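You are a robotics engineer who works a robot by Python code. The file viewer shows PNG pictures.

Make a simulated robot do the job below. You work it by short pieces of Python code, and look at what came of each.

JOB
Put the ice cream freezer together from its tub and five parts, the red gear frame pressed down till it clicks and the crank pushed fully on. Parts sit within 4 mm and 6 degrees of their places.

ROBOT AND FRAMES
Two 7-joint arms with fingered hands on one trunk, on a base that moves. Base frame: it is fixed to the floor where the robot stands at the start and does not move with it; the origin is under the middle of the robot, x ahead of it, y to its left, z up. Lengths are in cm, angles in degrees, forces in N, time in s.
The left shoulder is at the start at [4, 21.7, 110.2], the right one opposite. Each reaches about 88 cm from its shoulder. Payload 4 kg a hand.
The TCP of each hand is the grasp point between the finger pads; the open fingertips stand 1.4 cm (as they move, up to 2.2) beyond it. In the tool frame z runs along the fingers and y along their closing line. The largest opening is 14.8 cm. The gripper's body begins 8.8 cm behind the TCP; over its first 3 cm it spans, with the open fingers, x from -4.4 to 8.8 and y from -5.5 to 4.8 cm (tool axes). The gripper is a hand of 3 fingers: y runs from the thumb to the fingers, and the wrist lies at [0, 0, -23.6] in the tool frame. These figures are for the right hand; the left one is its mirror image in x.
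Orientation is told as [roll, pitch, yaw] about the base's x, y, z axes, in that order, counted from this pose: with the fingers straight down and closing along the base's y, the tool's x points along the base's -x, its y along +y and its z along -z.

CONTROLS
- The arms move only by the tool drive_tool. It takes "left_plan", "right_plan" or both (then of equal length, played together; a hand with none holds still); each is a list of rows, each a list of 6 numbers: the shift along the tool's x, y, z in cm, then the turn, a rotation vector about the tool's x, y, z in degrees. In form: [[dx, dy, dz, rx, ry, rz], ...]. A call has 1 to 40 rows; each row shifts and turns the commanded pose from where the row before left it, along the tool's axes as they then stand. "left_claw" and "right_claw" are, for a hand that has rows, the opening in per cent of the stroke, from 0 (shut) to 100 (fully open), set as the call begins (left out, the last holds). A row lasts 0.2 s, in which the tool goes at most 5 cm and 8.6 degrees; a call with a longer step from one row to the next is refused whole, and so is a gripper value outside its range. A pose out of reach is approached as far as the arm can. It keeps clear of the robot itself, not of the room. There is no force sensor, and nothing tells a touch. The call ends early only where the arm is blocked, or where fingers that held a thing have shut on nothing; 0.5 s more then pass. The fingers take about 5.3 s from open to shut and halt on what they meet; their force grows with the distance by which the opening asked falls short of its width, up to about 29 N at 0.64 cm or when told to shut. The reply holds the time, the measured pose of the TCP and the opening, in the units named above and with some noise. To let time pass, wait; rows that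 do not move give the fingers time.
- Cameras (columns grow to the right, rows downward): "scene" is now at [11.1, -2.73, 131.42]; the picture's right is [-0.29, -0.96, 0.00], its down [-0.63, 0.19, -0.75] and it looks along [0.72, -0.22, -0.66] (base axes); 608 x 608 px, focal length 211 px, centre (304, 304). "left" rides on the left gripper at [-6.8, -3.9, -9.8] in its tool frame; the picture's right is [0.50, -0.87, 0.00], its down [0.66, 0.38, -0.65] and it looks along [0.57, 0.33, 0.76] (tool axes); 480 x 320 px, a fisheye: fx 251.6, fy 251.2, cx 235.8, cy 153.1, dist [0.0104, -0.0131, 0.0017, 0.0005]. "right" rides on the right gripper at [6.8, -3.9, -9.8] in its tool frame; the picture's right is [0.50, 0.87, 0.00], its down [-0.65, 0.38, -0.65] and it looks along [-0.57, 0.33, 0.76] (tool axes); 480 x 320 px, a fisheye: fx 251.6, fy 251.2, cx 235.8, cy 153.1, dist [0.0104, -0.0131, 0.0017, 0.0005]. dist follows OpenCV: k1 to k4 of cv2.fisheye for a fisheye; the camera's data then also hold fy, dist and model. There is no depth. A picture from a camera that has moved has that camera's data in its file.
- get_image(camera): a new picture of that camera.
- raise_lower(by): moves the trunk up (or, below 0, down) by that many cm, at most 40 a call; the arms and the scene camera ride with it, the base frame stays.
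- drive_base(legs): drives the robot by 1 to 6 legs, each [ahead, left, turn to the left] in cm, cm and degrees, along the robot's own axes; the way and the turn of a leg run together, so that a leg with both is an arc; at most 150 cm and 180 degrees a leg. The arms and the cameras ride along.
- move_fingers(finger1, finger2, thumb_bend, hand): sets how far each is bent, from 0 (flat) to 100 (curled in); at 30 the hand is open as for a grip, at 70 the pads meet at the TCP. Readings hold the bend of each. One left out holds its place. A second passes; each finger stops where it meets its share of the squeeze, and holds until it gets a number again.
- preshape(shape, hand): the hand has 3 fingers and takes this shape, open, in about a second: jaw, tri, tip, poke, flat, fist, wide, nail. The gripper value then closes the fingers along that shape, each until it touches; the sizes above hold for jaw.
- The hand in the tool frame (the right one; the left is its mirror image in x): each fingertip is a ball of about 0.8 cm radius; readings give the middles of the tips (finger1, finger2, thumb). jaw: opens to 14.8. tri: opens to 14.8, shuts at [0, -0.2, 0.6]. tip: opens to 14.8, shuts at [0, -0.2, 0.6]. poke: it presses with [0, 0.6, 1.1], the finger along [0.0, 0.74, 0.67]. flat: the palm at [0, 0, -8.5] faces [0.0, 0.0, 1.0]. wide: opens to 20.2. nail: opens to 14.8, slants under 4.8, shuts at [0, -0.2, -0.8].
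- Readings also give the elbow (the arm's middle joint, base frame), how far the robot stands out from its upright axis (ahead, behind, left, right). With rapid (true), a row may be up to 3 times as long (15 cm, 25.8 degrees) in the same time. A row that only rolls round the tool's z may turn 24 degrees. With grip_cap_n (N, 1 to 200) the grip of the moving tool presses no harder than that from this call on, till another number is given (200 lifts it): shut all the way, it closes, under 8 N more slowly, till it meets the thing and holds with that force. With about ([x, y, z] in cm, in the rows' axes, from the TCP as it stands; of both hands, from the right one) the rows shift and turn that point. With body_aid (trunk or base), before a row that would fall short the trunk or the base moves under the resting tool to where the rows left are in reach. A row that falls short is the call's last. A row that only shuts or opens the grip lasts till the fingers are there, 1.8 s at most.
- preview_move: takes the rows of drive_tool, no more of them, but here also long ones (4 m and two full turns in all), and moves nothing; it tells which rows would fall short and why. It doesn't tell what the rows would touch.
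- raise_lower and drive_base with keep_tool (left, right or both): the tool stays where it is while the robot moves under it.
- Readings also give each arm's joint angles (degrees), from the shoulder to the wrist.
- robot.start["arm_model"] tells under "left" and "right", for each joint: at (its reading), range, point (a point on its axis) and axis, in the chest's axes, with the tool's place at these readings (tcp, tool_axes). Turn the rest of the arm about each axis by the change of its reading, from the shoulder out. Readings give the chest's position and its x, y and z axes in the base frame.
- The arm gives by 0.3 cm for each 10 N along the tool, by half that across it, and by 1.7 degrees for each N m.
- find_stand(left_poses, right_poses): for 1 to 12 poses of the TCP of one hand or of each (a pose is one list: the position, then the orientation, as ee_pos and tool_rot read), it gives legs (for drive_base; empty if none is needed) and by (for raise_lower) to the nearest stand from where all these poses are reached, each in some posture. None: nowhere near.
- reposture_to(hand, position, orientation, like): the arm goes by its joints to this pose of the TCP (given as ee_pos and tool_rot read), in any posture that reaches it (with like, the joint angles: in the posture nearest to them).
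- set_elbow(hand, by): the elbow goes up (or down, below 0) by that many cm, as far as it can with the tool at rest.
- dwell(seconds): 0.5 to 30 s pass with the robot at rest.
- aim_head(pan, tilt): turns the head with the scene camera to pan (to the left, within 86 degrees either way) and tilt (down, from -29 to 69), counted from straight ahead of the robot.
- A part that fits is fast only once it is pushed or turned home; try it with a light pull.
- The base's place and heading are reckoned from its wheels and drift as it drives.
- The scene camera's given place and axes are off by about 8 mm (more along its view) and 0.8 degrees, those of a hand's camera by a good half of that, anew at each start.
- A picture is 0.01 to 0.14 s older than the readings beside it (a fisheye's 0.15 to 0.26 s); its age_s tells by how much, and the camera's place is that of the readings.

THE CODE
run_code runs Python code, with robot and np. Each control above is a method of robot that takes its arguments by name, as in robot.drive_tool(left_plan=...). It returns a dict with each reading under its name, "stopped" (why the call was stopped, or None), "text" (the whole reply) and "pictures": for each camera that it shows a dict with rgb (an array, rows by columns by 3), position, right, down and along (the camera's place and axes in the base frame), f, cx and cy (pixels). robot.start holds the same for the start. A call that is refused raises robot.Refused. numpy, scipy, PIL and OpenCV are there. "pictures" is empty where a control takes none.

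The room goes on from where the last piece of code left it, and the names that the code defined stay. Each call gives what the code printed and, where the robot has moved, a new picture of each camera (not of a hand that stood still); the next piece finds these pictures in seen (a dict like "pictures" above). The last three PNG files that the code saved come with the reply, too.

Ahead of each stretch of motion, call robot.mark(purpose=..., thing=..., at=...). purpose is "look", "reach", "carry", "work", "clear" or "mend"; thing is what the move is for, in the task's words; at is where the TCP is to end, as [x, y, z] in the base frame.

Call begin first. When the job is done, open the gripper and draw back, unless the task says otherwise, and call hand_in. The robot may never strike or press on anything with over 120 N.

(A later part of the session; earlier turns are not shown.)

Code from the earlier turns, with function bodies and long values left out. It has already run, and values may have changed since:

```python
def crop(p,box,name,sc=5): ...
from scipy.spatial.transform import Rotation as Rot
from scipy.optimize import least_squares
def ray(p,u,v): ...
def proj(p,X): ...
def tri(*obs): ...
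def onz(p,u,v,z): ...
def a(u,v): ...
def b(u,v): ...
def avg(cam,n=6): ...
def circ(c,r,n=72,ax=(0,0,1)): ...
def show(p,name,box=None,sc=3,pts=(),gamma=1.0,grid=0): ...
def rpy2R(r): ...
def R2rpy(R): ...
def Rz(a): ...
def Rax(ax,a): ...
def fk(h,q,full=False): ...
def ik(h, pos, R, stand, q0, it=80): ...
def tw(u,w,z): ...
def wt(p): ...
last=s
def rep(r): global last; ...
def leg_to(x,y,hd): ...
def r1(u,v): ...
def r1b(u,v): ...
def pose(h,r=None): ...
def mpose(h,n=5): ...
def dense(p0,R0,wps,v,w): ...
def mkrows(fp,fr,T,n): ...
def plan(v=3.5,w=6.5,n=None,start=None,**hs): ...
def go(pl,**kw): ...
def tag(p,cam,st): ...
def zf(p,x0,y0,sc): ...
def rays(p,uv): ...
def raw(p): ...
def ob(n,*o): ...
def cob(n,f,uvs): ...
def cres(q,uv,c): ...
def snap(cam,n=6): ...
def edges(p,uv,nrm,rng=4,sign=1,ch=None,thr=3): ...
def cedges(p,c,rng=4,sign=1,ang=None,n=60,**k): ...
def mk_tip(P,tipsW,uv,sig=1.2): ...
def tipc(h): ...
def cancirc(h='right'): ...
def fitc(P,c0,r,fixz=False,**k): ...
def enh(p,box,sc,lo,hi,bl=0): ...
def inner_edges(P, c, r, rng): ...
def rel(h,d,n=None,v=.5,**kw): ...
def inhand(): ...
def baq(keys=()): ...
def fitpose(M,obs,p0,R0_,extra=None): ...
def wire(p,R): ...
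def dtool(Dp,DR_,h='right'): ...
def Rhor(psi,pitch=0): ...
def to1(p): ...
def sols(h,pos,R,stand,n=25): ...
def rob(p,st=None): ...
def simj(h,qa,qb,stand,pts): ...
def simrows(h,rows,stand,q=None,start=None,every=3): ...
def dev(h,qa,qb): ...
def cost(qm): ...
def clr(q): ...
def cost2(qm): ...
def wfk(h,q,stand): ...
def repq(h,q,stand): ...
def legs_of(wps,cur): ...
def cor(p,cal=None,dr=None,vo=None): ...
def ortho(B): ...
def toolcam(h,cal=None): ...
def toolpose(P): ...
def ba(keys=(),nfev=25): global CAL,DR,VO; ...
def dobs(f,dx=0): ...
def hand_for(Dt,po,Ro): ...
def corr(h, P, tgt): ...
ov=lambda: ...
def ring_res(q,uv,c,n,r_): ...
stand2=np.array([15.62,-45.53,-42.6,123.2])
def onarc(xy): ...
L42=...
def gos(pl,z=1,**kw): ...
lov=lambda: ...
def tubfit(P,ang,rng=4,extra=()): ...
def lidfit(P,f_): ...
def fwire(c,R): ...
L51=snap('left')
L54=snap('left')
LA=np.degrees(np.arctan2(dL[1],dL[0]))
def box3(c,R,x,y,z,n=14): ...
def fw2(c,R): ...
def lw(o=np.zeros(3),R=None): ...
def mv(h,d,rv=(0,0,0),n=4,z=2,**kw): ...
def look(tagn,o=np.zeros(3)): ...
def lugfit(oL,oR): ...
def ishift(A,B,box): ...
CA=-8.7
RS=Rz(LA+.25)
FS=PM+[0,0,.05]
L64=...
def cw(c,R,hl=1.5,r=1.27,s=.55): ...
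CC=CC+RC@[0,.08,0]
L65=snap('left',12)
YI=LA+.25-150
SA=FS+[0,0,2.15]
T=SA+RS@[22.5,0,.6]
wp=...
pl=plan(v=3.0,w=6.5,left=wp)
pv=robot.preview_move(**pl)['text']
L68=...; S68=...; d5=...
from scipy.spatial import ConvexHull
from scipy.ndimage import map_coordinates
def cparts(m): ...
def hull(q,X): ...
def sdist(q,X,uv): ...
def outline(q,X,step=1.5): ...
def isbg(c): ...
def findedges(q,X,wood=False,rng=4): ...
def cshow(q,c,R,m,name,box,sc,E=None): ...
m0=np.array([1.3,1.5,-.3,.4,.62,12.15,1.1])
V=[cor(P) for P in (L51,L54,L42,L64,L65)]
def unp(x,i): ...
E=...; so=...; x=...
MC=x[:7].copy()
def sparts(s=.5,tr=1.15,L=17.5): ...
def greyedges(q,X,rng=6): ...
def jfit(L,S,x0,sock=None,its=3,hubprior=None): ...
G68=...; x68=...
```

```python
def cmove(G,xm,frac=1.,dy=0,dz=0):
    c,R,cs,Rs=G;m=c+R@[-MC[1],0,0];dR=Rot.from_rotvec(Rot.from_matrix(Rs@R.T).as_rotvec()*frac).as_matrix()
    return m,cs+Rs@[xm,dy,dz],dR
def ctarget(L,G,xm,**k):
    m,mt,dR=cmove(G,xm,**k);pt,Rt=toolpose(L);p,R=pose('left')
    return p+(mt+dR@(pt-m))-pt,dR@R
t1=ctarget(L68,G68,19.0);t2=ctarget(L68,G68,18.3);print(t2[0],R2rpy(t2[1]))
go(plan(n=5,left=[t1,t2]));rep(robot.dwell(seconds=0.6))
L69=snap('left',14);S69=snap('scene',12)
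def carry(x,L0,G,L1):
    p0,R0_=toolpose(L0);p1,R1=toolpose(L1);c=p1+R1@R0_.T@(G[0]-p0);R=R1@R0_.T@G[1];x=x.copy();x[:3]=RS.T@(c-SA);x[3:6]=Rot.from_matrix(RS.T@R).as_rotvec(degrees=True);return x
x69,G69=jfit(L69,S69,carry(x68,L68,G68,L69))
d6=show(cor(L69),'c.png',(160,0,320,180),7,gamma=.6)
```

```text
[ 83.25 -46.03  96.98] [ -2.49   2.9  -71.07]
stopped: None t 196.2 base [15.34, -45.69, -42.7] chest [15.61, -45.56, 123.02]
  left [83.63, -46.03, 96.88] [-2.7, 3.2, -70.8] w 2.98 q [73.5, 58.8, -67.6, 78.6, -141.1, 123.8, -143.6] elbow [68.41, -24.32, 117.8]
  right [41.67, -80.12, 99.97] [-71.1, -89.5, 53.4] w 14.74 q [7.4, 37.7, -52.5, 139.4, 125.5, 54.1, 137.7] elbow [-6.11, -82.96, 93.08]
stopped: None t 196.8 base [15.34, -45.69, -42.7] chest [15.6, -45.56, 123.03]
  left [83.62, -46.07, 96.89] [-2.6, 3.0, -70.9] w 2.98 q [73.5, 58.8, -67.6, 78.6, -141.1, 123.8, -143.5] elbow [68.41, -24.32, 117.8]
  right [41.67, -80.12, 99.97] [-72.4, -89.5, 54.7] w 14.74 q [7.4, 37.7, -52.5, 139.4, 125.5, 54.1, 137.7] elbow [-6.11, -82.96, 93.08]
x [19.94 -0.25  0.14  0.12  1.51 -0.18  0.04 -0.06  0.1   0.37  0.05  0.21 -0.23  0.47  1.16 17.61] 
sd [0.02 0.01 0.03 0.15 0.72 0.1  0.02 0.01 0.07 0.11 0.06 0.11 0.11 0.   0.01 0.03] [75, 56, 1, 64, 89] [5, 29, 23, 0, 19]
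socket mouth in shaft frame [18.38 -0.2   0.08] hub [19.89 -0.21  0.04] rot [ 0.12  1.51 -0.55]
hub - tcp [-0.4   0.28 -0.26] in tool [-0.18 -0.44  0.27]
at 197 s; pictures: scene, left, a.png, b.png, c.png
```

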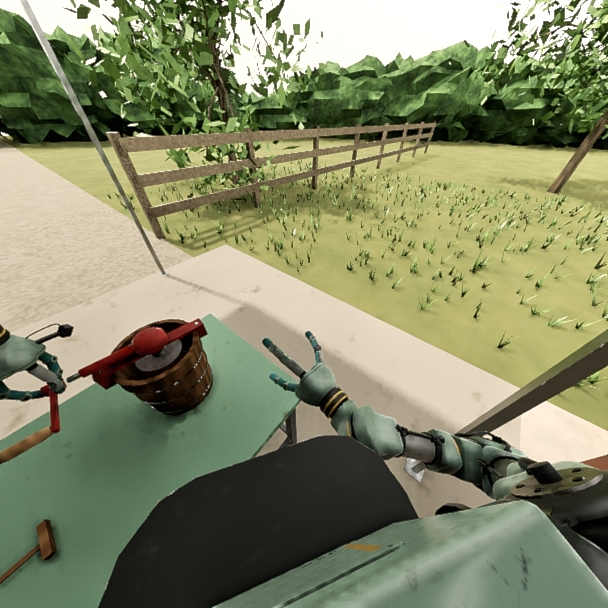

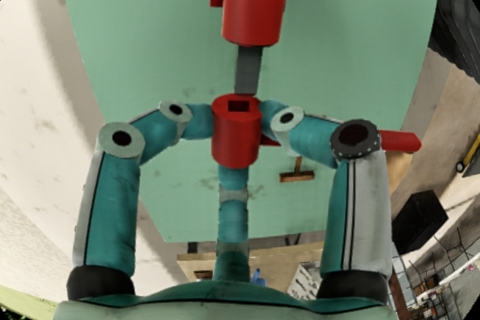

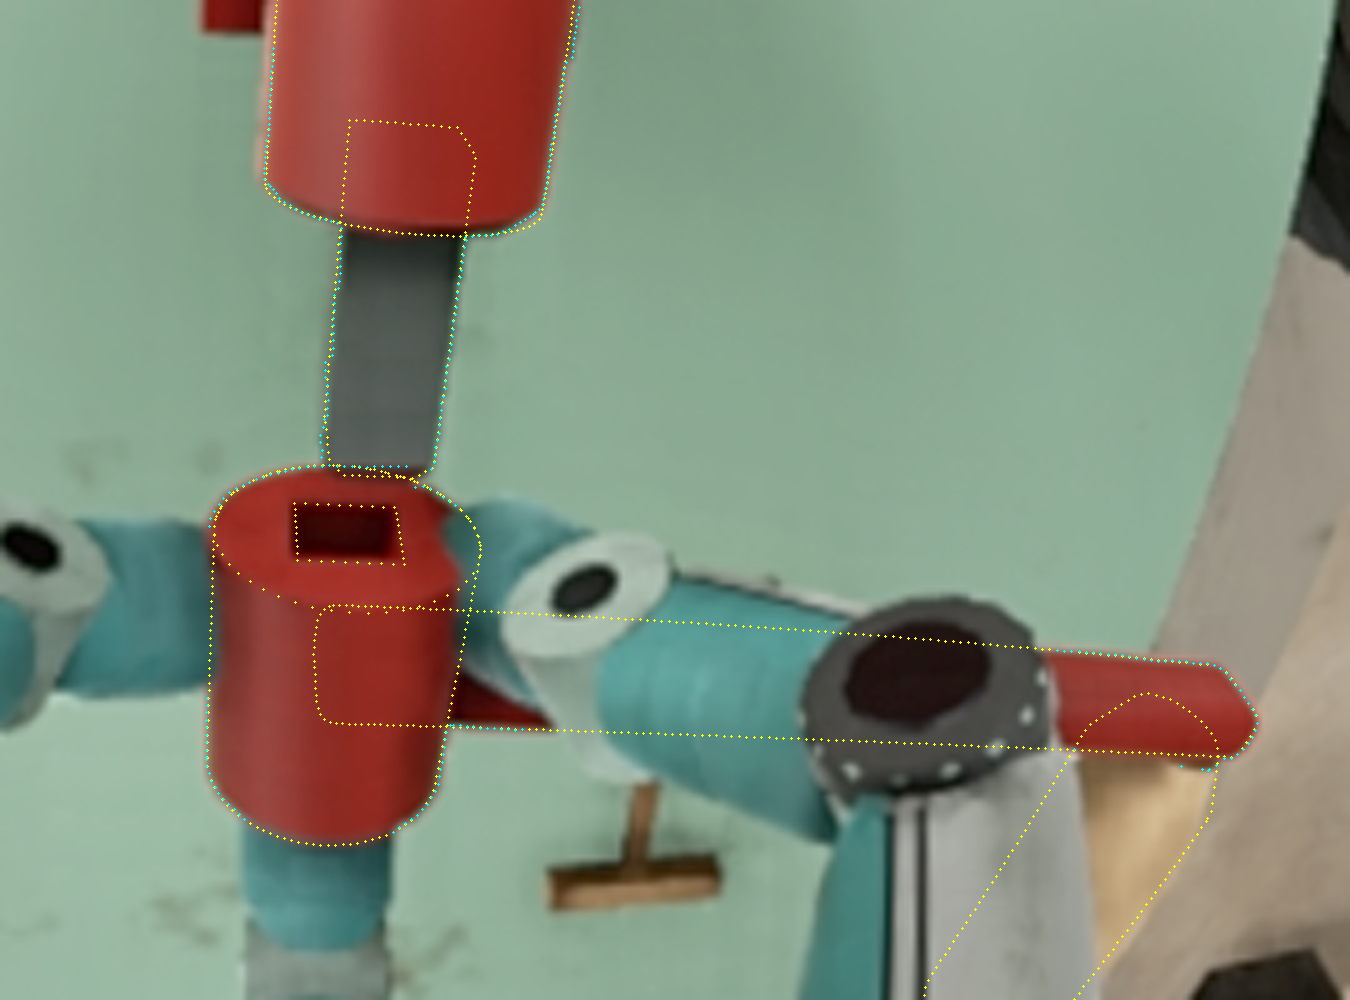

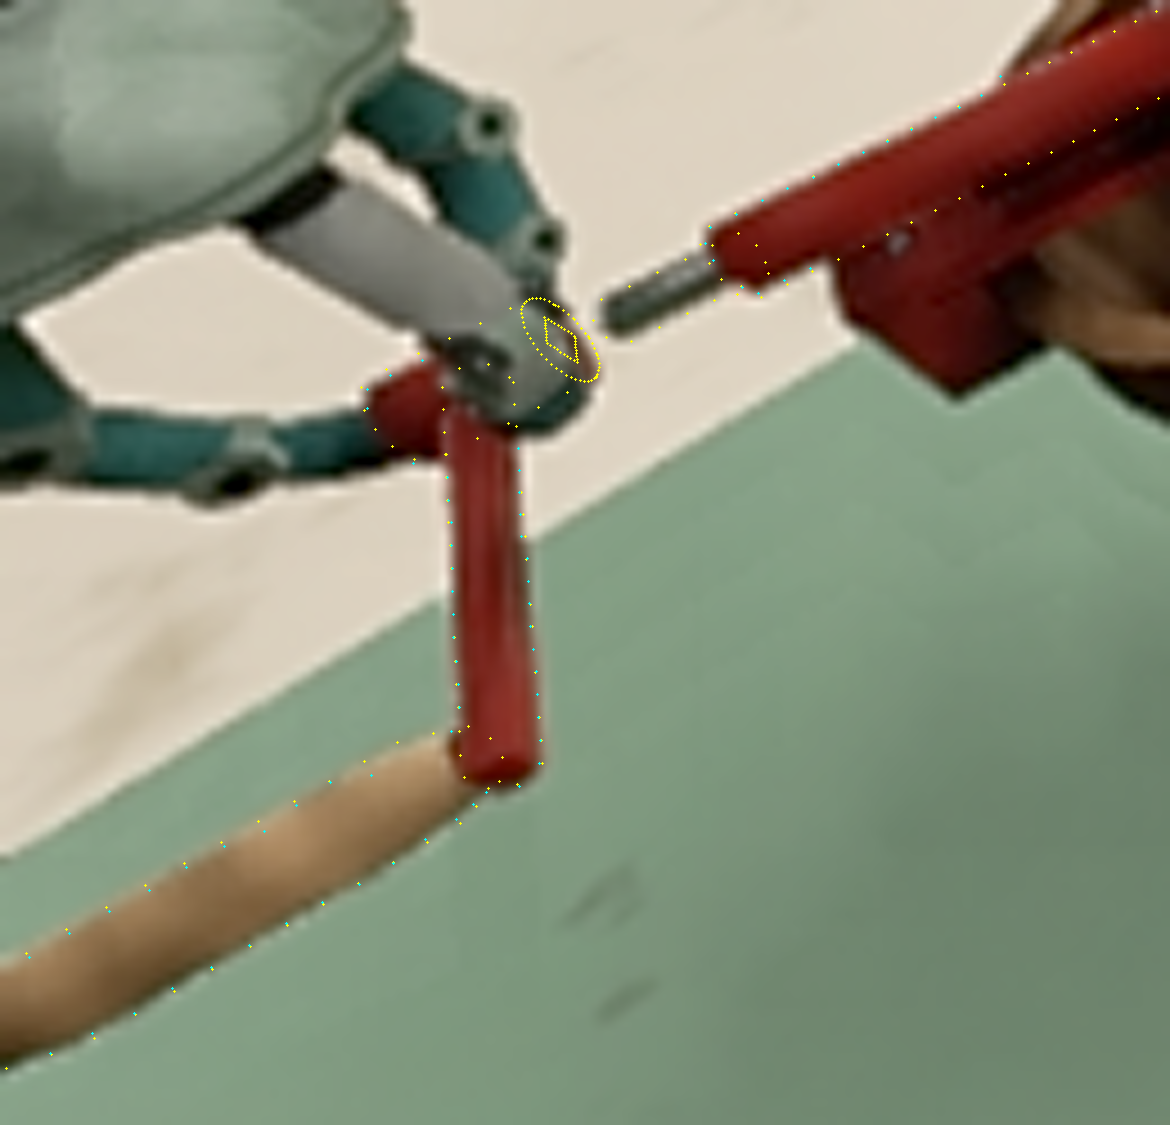

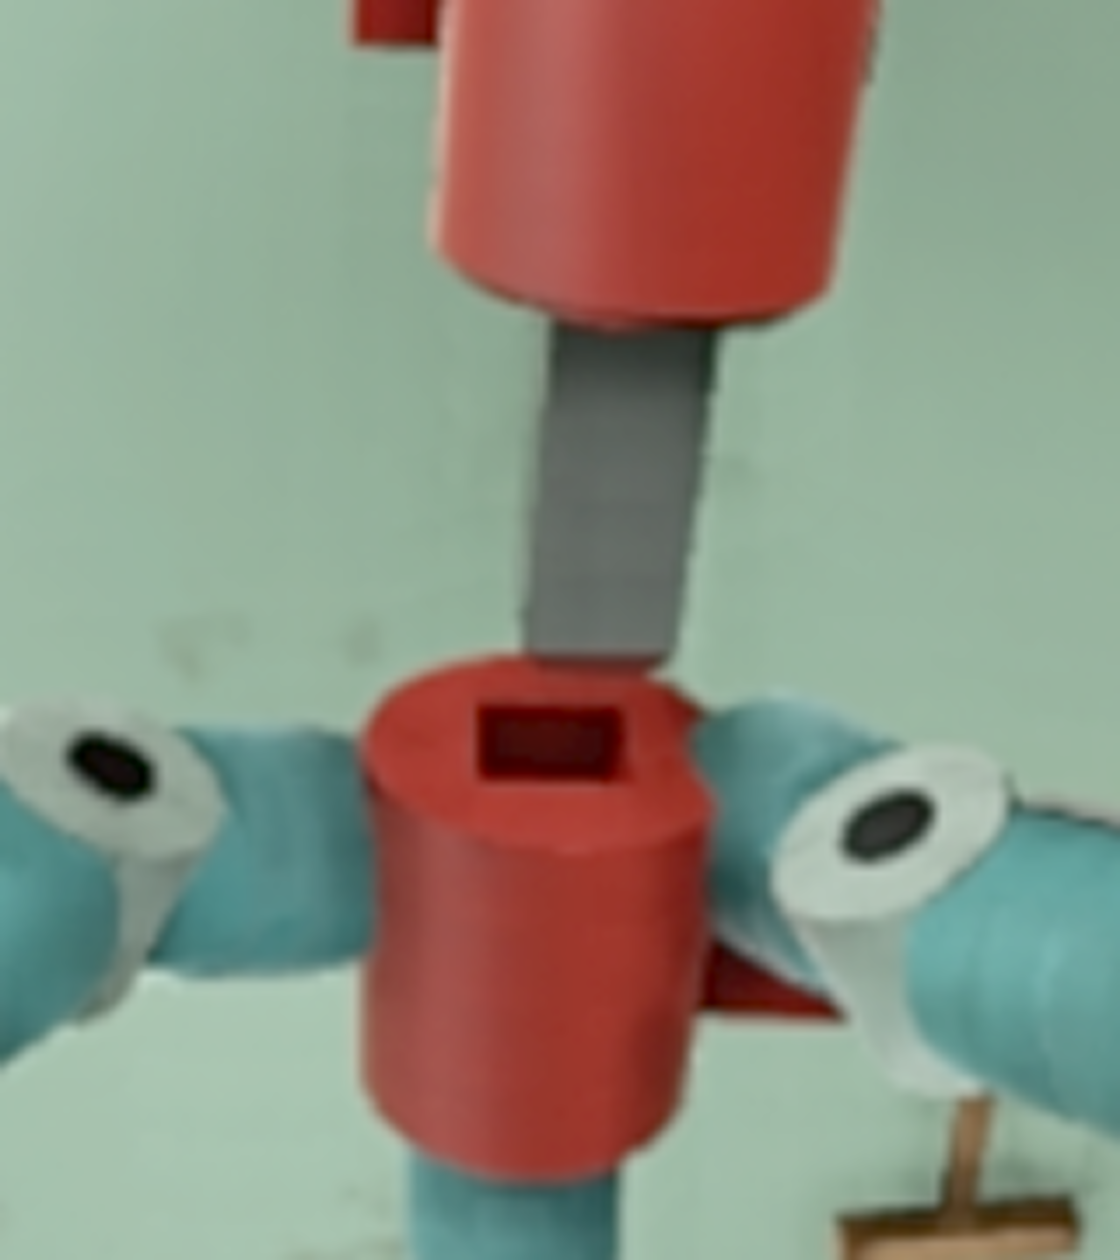

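```python
SK=[(476,705),(620,710),(474,781),(632,785)]
def sk(L,S=SK): 
    z=show(cor(L),'c.png',(160,0,320,180),7,gamma=.6);return [z(*s) for s in S]
x69,G69=jfit(L69,S69,x69,sock=sk(L69))
t2=ctarget(L69,G69,17.7,frac=.6)
go(plan(n=3,left=[t2]));rep(robot.dwell(seconds=0.6))
L70=snap('left',14);S70=snap('scene',12)
x70,G70=jfit(L70,S70,carry(x69,L69,G69,L70),sock=sk(L70))
d7=show(cor(L70),'c.png',(160,0,320,180),7,gamma=.6)
```

```text
x [19.96 -0.25  0.1   0.27  0.76 -0.06  0.04 -0.06  0.12  0.33  0.06  0.24 -0.24  0.47  1.15 17.59] 
sd [0.02 0.01 0.02 0.14 0.39 0.09 0.02 0.01 0.06 0.11 0.06 0.11 0.11 0.   0.01 0.03] [74, 53, 1, 63, 91] [5, 29, 23, 0, 19]
socket mouth in shaft frame [18.4 -0.2  0. ] hub [19.92 -0.21 -0.02] rot [ 0.28  0.76 -0.4 ]
hub - tcp [-0.38  0.27 -0.29] in tool [-0.17 -0.42  0.3 ]
stopped: None t 198.0 base [15.34, -45.69, -42.7] chest [15.6, -45.56, 123.03]
  left [83.35, -46.81, 96.9] [-2.5, 3.3, -70.7] w 2.99 q [73.5, 58.2, -67.8, 79.0, -141.4, 124.0, -142.3] elbow [68.38, -24.94, 117.98]
  right [41.67, -80.12, 99.96] [-71.7, -89.6, 54.0] w 14.74 q [7.4, 37.7, -52.5, 139.4, 125.5, 54.1, 137.7] elbow [-6.11, -82.96, 93.08]
stopped: None t 198.6 base [15.34, -45.69, -42.7] chest [15.6, -45.56, 123.03]
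  left [83.34, -46.82, 96.89] [-2.5, 3.2, -70.7] w 2.99 q [73.5, 58.2, -67.7, 79.1, -141.3, 123.9, -142.3] elbow [68.49, -24.57, 118.13]
  right [41.66, -80.12, 99.96] [-71.7, -89.6, 54.0] w 14.74 q [7.4, 37.7, -52.5, 139.4, 125.5, 54.1, 137.7] elbow [-6.11, -82.96, 93.08]
x [19.25 -0.08 -0.06  0.35  0.32  0.44 -0.03 -0.05  0.06  0.17  0.11  0.23 -0.17  0.47  1.16 17.5 ] 
sd [0.02 0.01 0.02 0.13 0.4  0.09 0.02 0.01 0.06 0.13 0.06 0.11 0.11 0.01 0.01 0.08] [58, 54, 2, 44, 106] [4, 29, 27, 0, 19]
socket mouth in shaft frame [17.76 -0.04 -0.11] hub [19.28 -0.03 -0.12] rot [0.35 0.32 0.28]
hub - tcp [-0.37  0.27 -0.3 ] in tool [-0.16 -0.42  0.31]
at 199 s; pictures: scene, left, a.png, b.png, c.png
```

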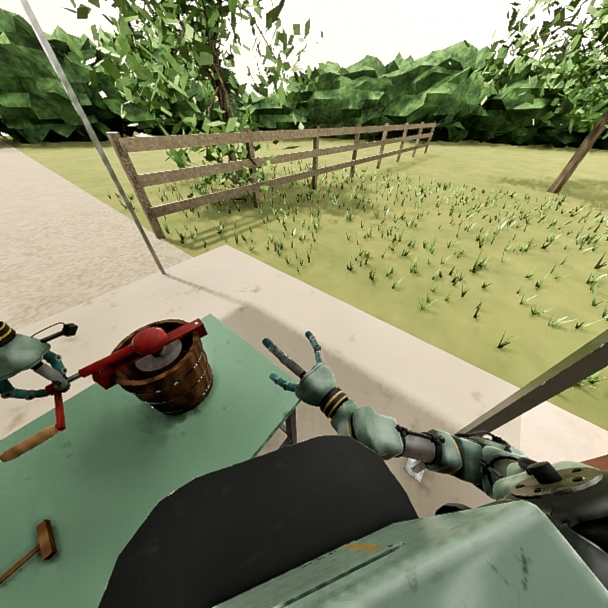

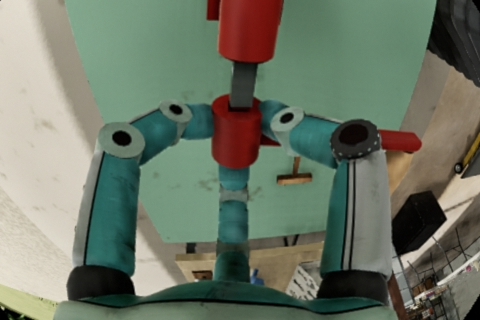

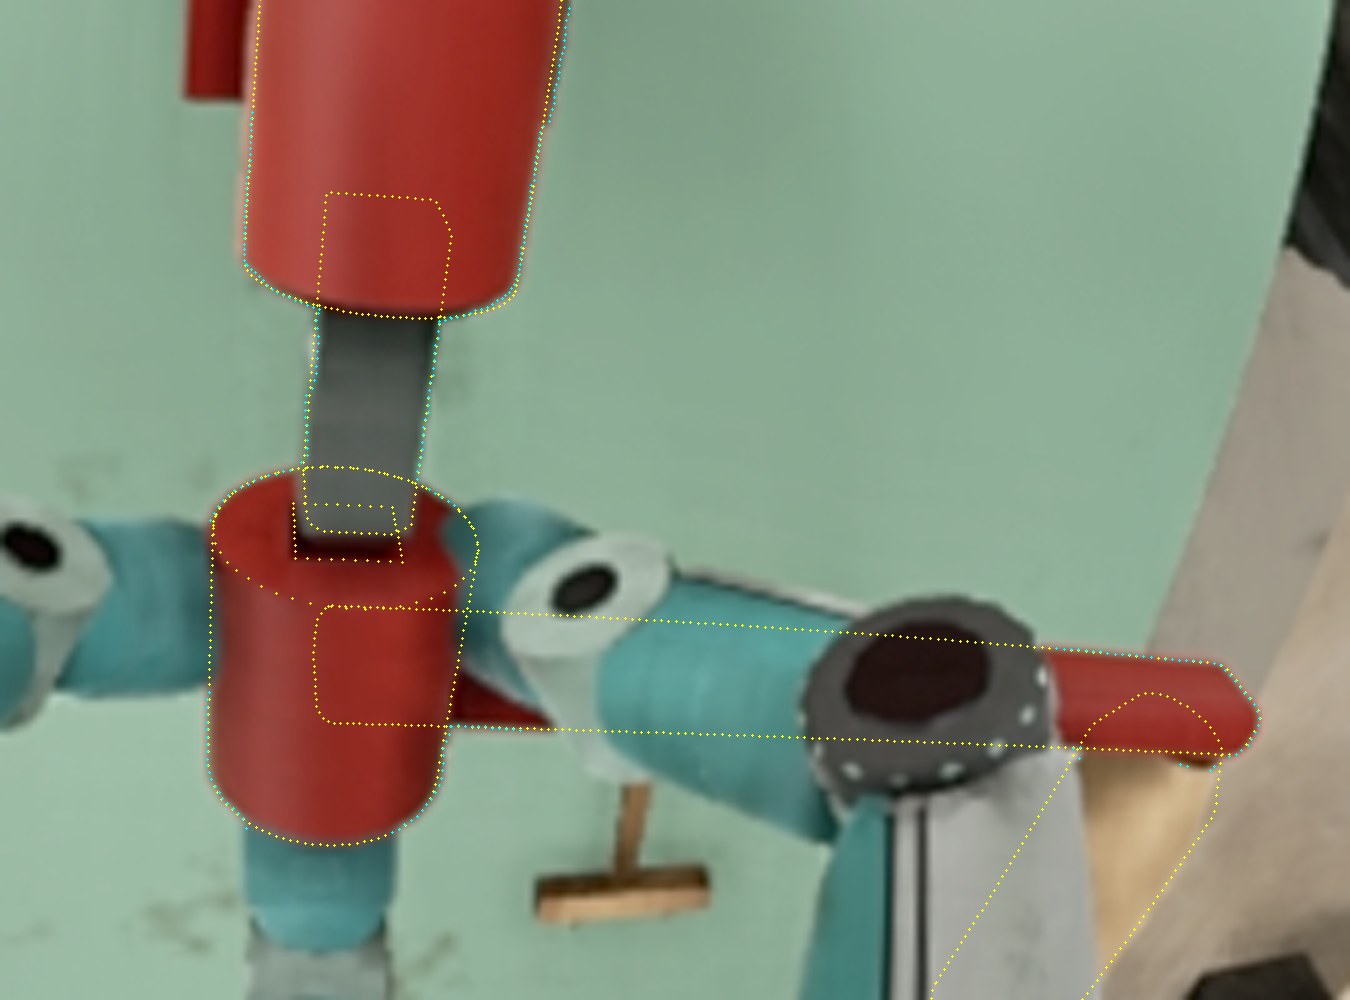

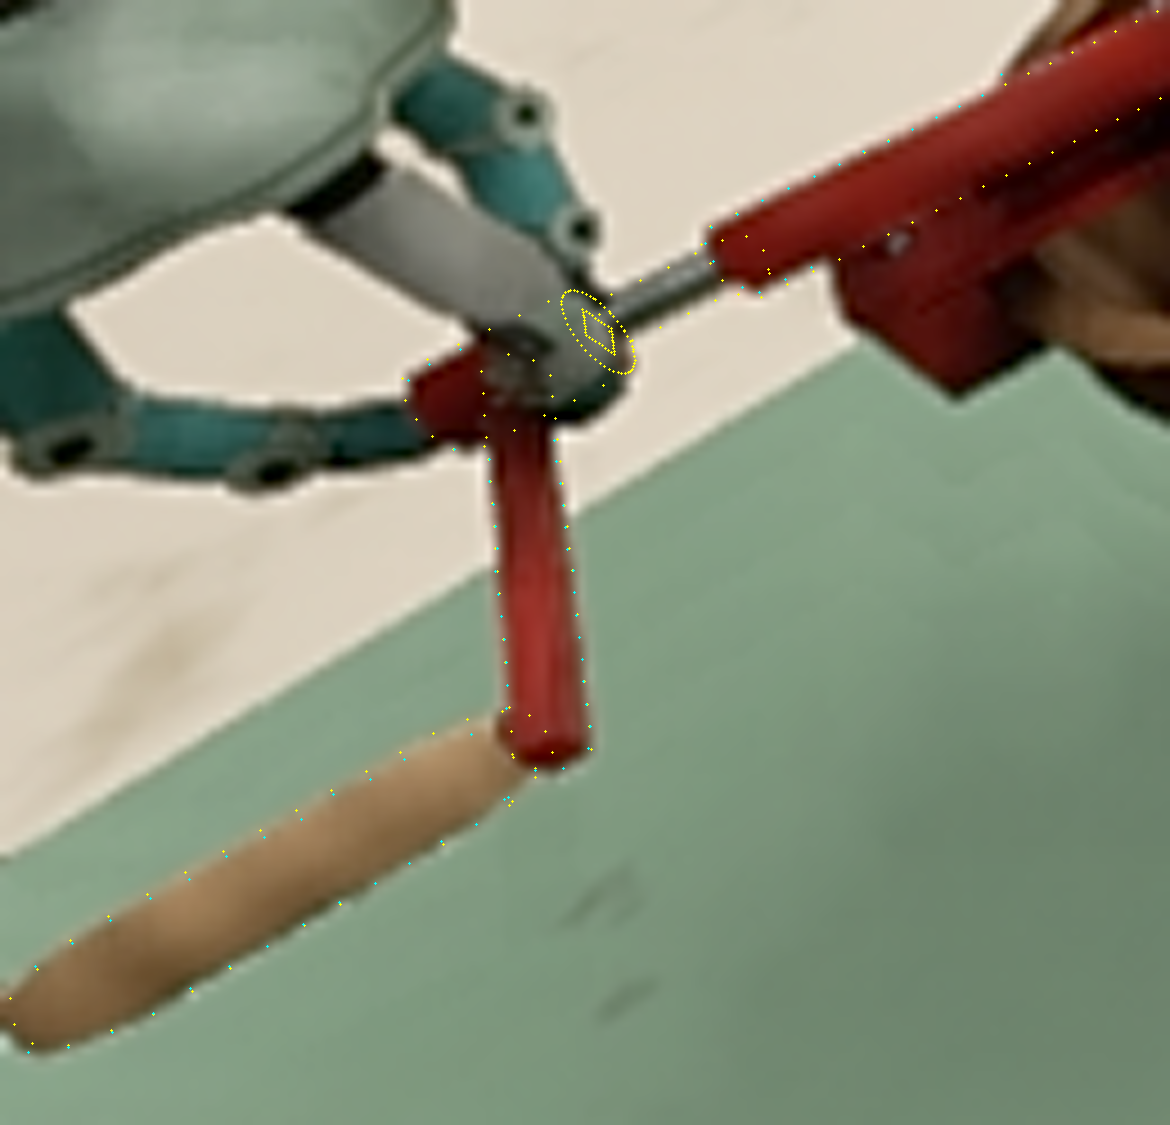

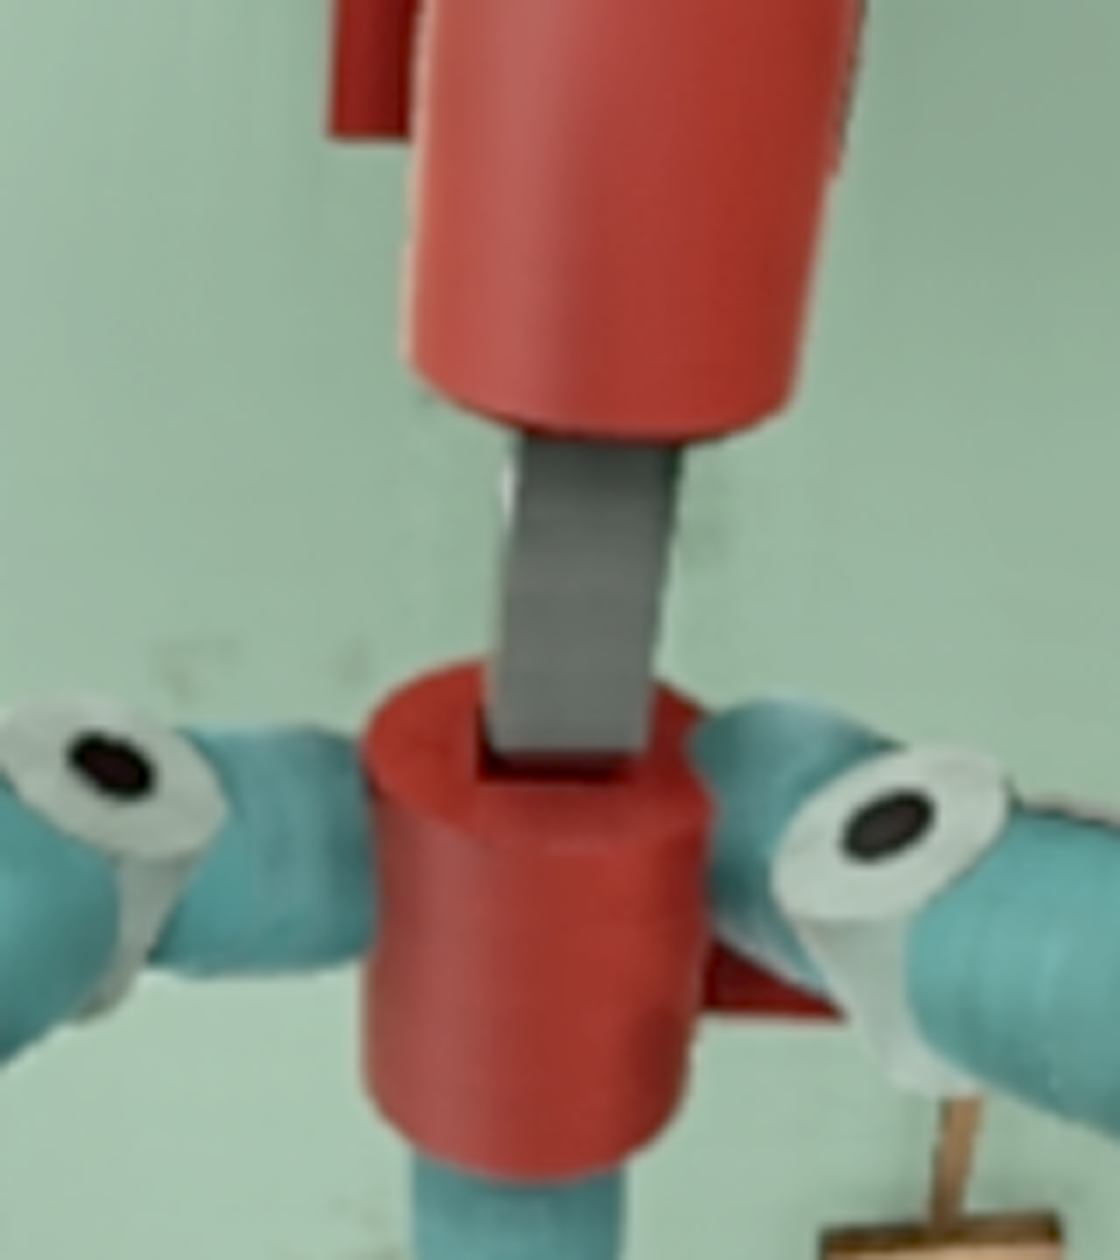

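```python
p,R=pose('left')
go(plan(n=4,left=[(p+RS@[-.15,.05,.09],R),(p+RS@[-.75,.05,.09],R)]));rep(robot.dwell(seconds=0.6))
L71=snap('left',14);S71=snap('scene',12)
def tubmove(S): print('bg',np.round(ishift(S70,S,(100,110,440,270))*10,1),'table',np.round(ishift(S70,S,(25,510,70,570))*10,1),'lugR',np.round(ishift(S70,S,(185,312,215,345))*10,1),'tub foot',np.round(ishift(S70,S,(140,395,215,420))*10,1),'(0.1 px)')
tubmove(S71);print(last['left_fingertips'])
x71,G71=jfit(L71,S71,carry(x70,L70,G70,L71))
d8=show(cor(L71),'c.png',(160,0,320,180),7,gamma=.6)
```

```text
stopped: None t 199.9 base [15.34, -45.68, -42.7] chest [15.58, -45.51, 123.03]
  left [82.77, -47.27, 97.02] [-2.5, 3.0, -70.5] w 2.99 q [73.8, 57.5, -67.9, 79.2, -141.5, 124.2, -141.6] elbow [68.51, -25.17, 118.16]
  right [41.67, -80.08, 99.97] [-72.6, -89.4, 54.9] w 14.74 q [7.4, 37.7, -52.5, 139.4, 125.5, 54.1, 137.7] elbow [-6.11, -82.96, 93.08]
stopped: None t 200.5 base [15.34, -45.68, -42.7] chest [15.58, -45.51, 123.03]
  left [82.77, -47.31, 97.03] [-2.5, 3.0, -70.5] w 2.99 q [73.9, 57.5, -67.9, 79.2, -141.5, 124.2, -141.6] elbow [68.51, -25.17, 118.16]
  right [41.66, -80.09, 99.97] [-73.1, -89.4, 55.5] w 14.74 q [7.5, 37.7, -52.5, 139.4, 125.5, 54.1, 137.7] elbow [-6.11, -82.96, 93.08]
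bg [0.6 1. ] table [ 3.  -2.1] lugR [ 1.3 -0.4] tub foot [-0.3  0.4] (0.1 px)
[[-1.38, 0.67, 0.29], [1.51, 0.73, 0.38], [0.03, -2.17, 0.4]]
x [18.58 -0.05  0.22 -0.17  2.85  0.98 -0.06 -0.05  0.06 -0.06  0.13  0.21 -0.17  0.48  1.16 17.5 ] 
sd [0.02 0.01 0.03 0.17 0.68 0.13 0.03 0.01 0.07 0.14 0.06 0.11 0.11 0.01 0.01 0.08] [58, 56, 1, 29, 113] [4, 29, 30, 0, 19]
socket mouth in shaft frame [17.13 -0.02  0.24] hub [18.64  0.01  0.17] rot [-0.17  2.85  1.04]
hub - tcp [-0.37  0.28 -0.25] in tool [-0.15 -0.43  0.26]
at 200 s; pictures: scene, left, a.png, b.png, c.png
```

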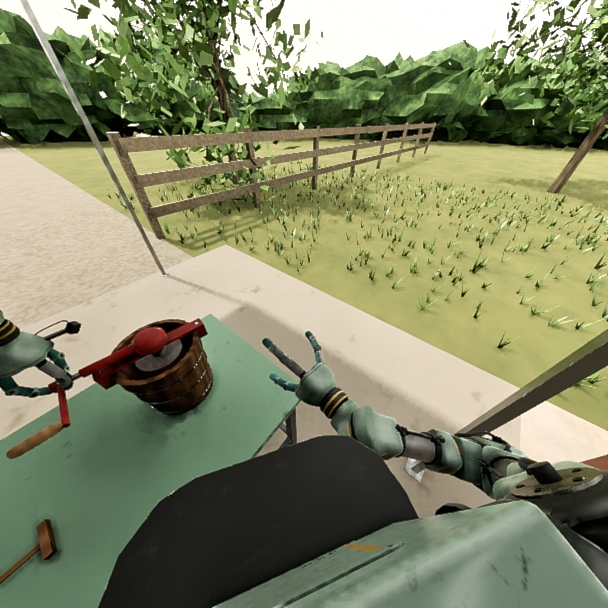

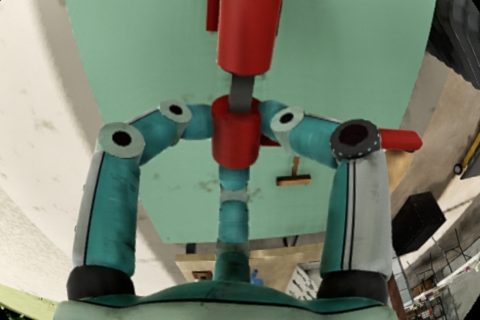

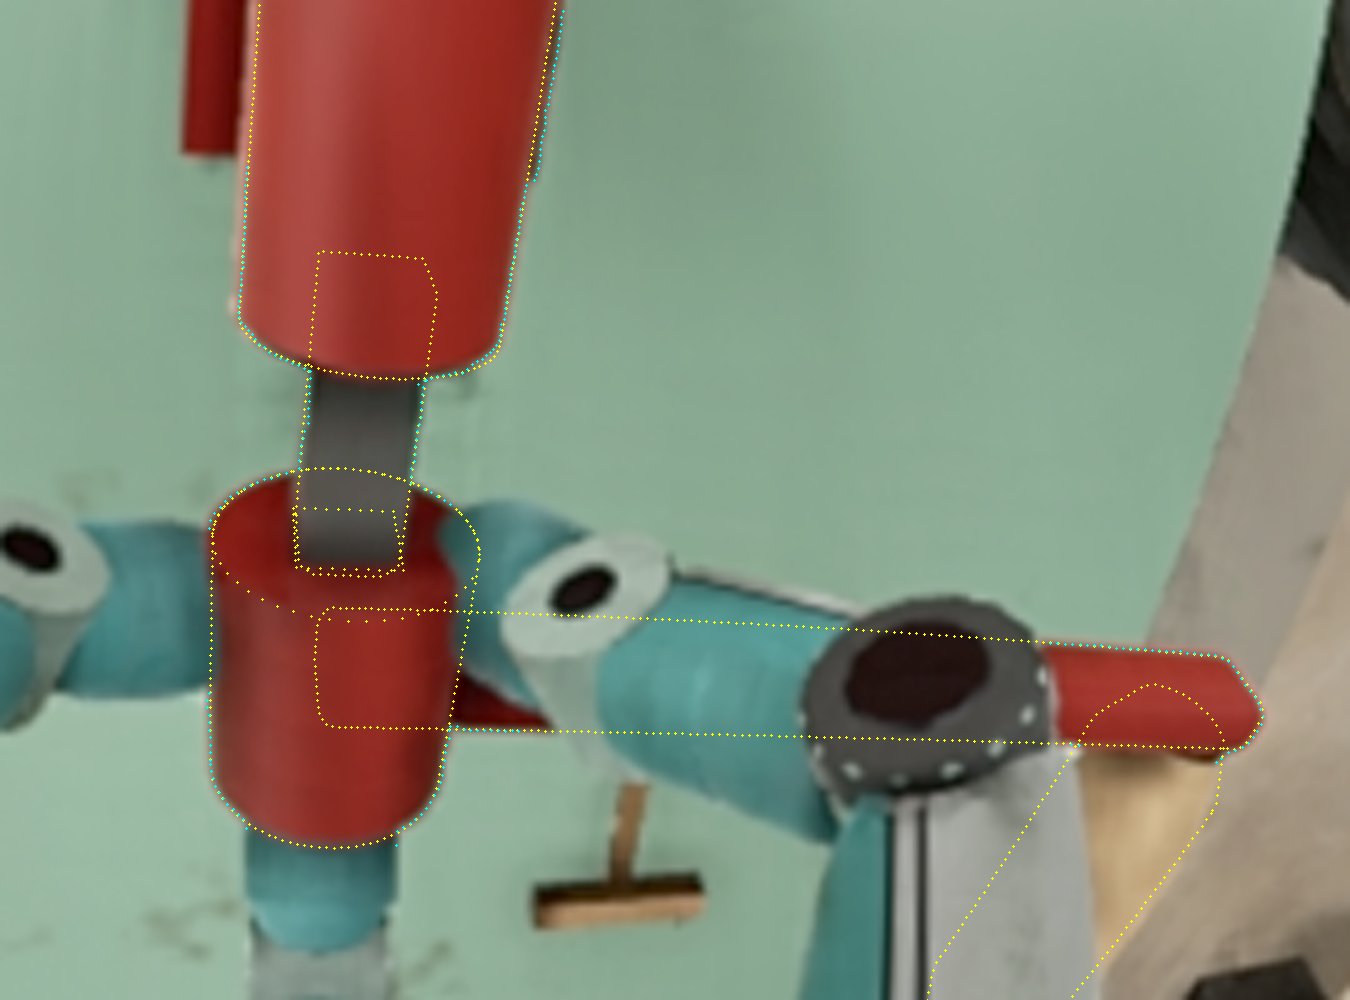

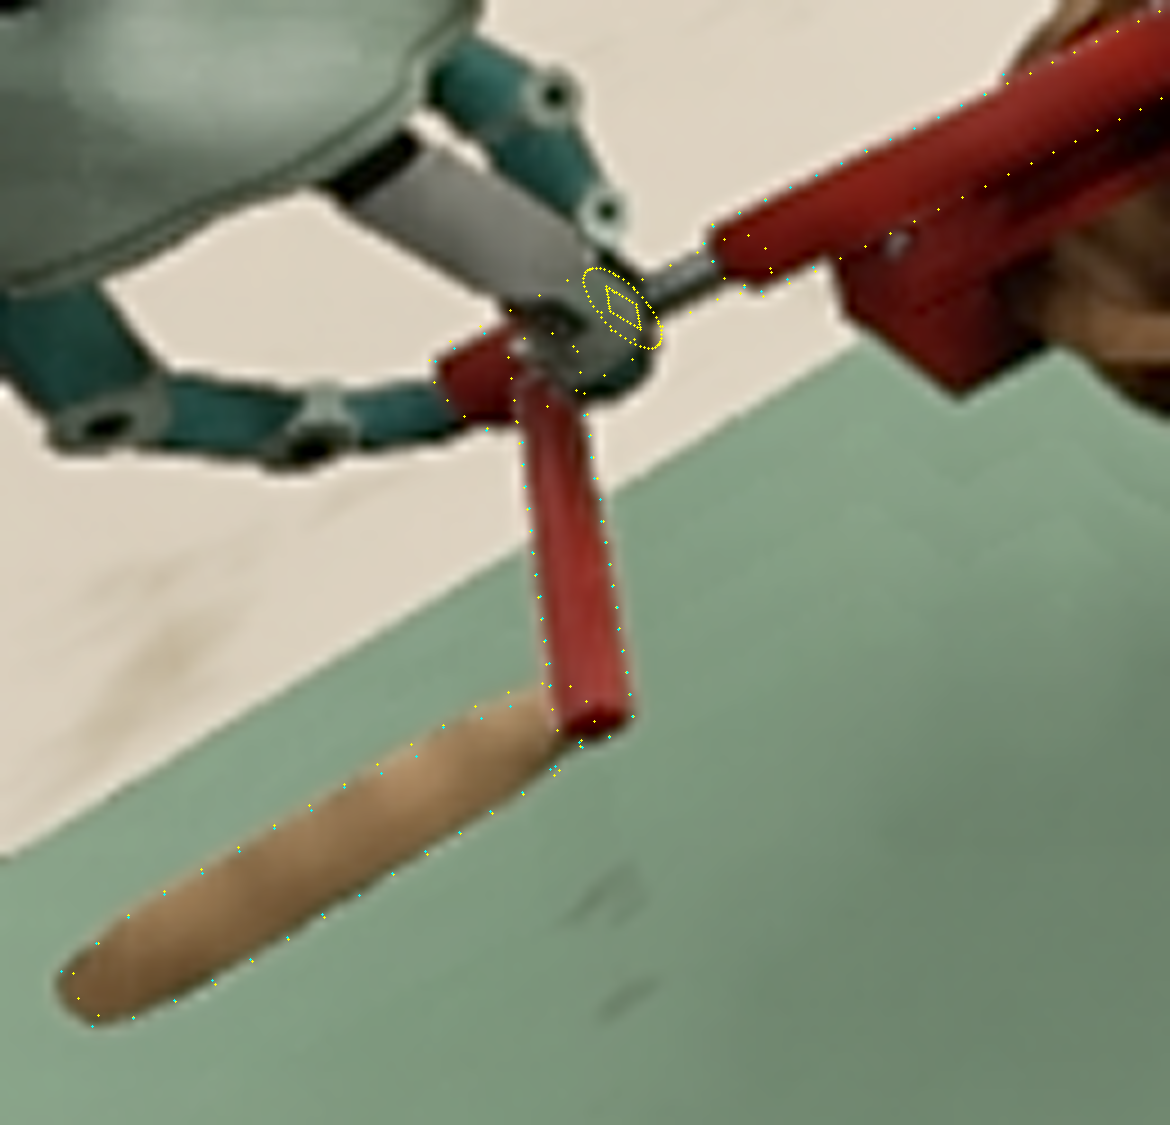

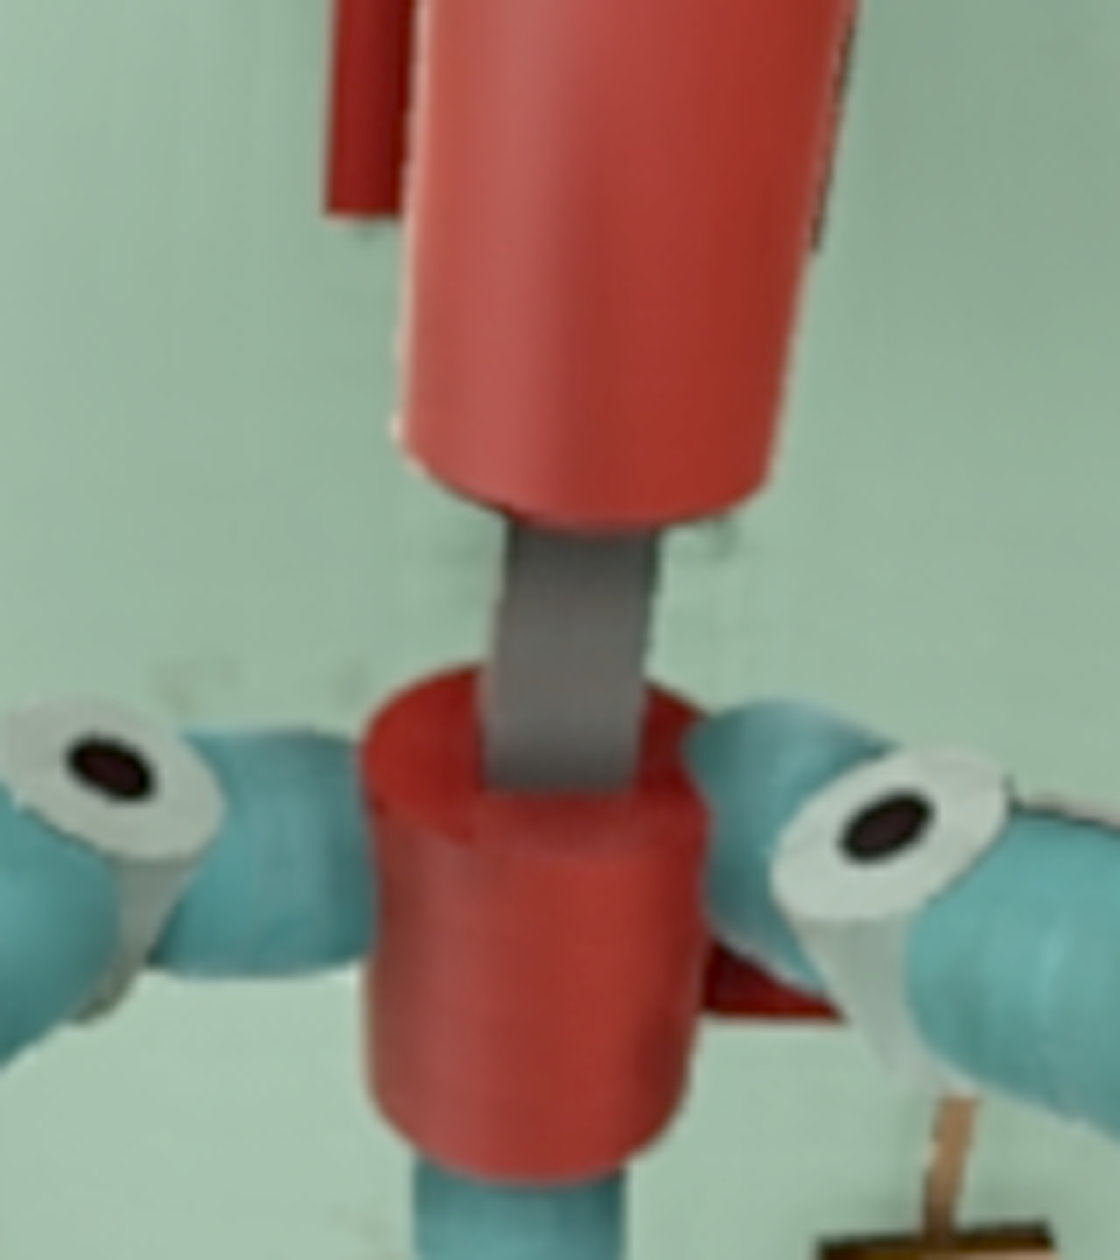

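```python
robot.mark(purpose='work',thing='crank',at=(SA+RS@[16.9,-.27,.3]).tolist())
p,R=pose('left')
go(plan(n=4,left=[(p+RS@[-.7,0,0],R)]));rep(robot.dwell(seconds=0.6))
L72=snap('left',14);S72=snap('scene',12)
tubmove(S72);print(last['left_fingertips'])
x72,G72=jfit(L72,S72,carry(x70,L70,G70,L72))
d9=show(cor(L72),'c.png',(160,0,320,180),7,gamma=.6)
```

```text
stopped: None t 201.6 base [15.34, -45.69, -42.7] chest [15.56, -45.54, 123.03]
  left [82.79, -48.0, 97.12] [-2.6, 3.1, -70.7] w 2.99 q [74.1, 56.7, -68.1, 78.9, -141.6, 124.3, -141.2] elbow [68.46, -25.76, 117.84]
  right [41.64, -80.11, 99.97] [-73.2, -89.4, 55.6] w 14.74 q [7.4, 37.7, -52.5, 139.4, 125.5, 54.1, 137.7] elbow [-6.11, -82.96, 93.08]
stopped: None t 202.2 base [15.34, -45.69, -42.7] chest [15.56, -45.54, 123.03]
  left [82.78, -48.0, 97.12] [-2.5, 3.0, -70.8] w 2.99 q [74.1, 56.7, -68.1, 79.0, -141.6, 124.3, -141.2] elbow [68.46, -25.76, 117.84]
  right [41.65, -80.11, 99.97] [-73.0, -89.5, 55.3] w 14.74 q [7.5, 37.7, -52.5, 139.4, 125.5, 54.1, 137.7] elbow [-6.11, -82.96, 93.08]
bg [0.2 0.9] table [ 1.6 -0.8] lugR [ 0.1 -0.2] tub foot [ 0.2 -1. ] (0.1 px)
[[-1.38, 0.67, 0.29], [1.51, 0.73, 0.38], [0.03, -2.17, 0.4]]
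x [17.84 -0.04  0.16  0.05  2.28  0.79 -0.12 -0.02  0.05 -0.45  0.15  0.19 -0.14  0.48  1.17 17.5 ] 
sd [0.02 0.01 0.03 0.14 0.51 0.11 0.03 0.01 0.06 0.16 0.06 0.11 0.11 0.01 0.01 0.08] [59, 54, 6, 7, 125] [4, 29, 29, 0, 18]
socket mouth in shaft frame [16.45 -0.04  0.17] hub [17.97 -0.    0.11] rot [0.04 2.28 1.24]
hub - tcp [-0.37  0.29 -0.25] in tool [-0.16 -0.44  0.26]
at 202 s; pictures: scene, left, a.png, b.png, c.png
```

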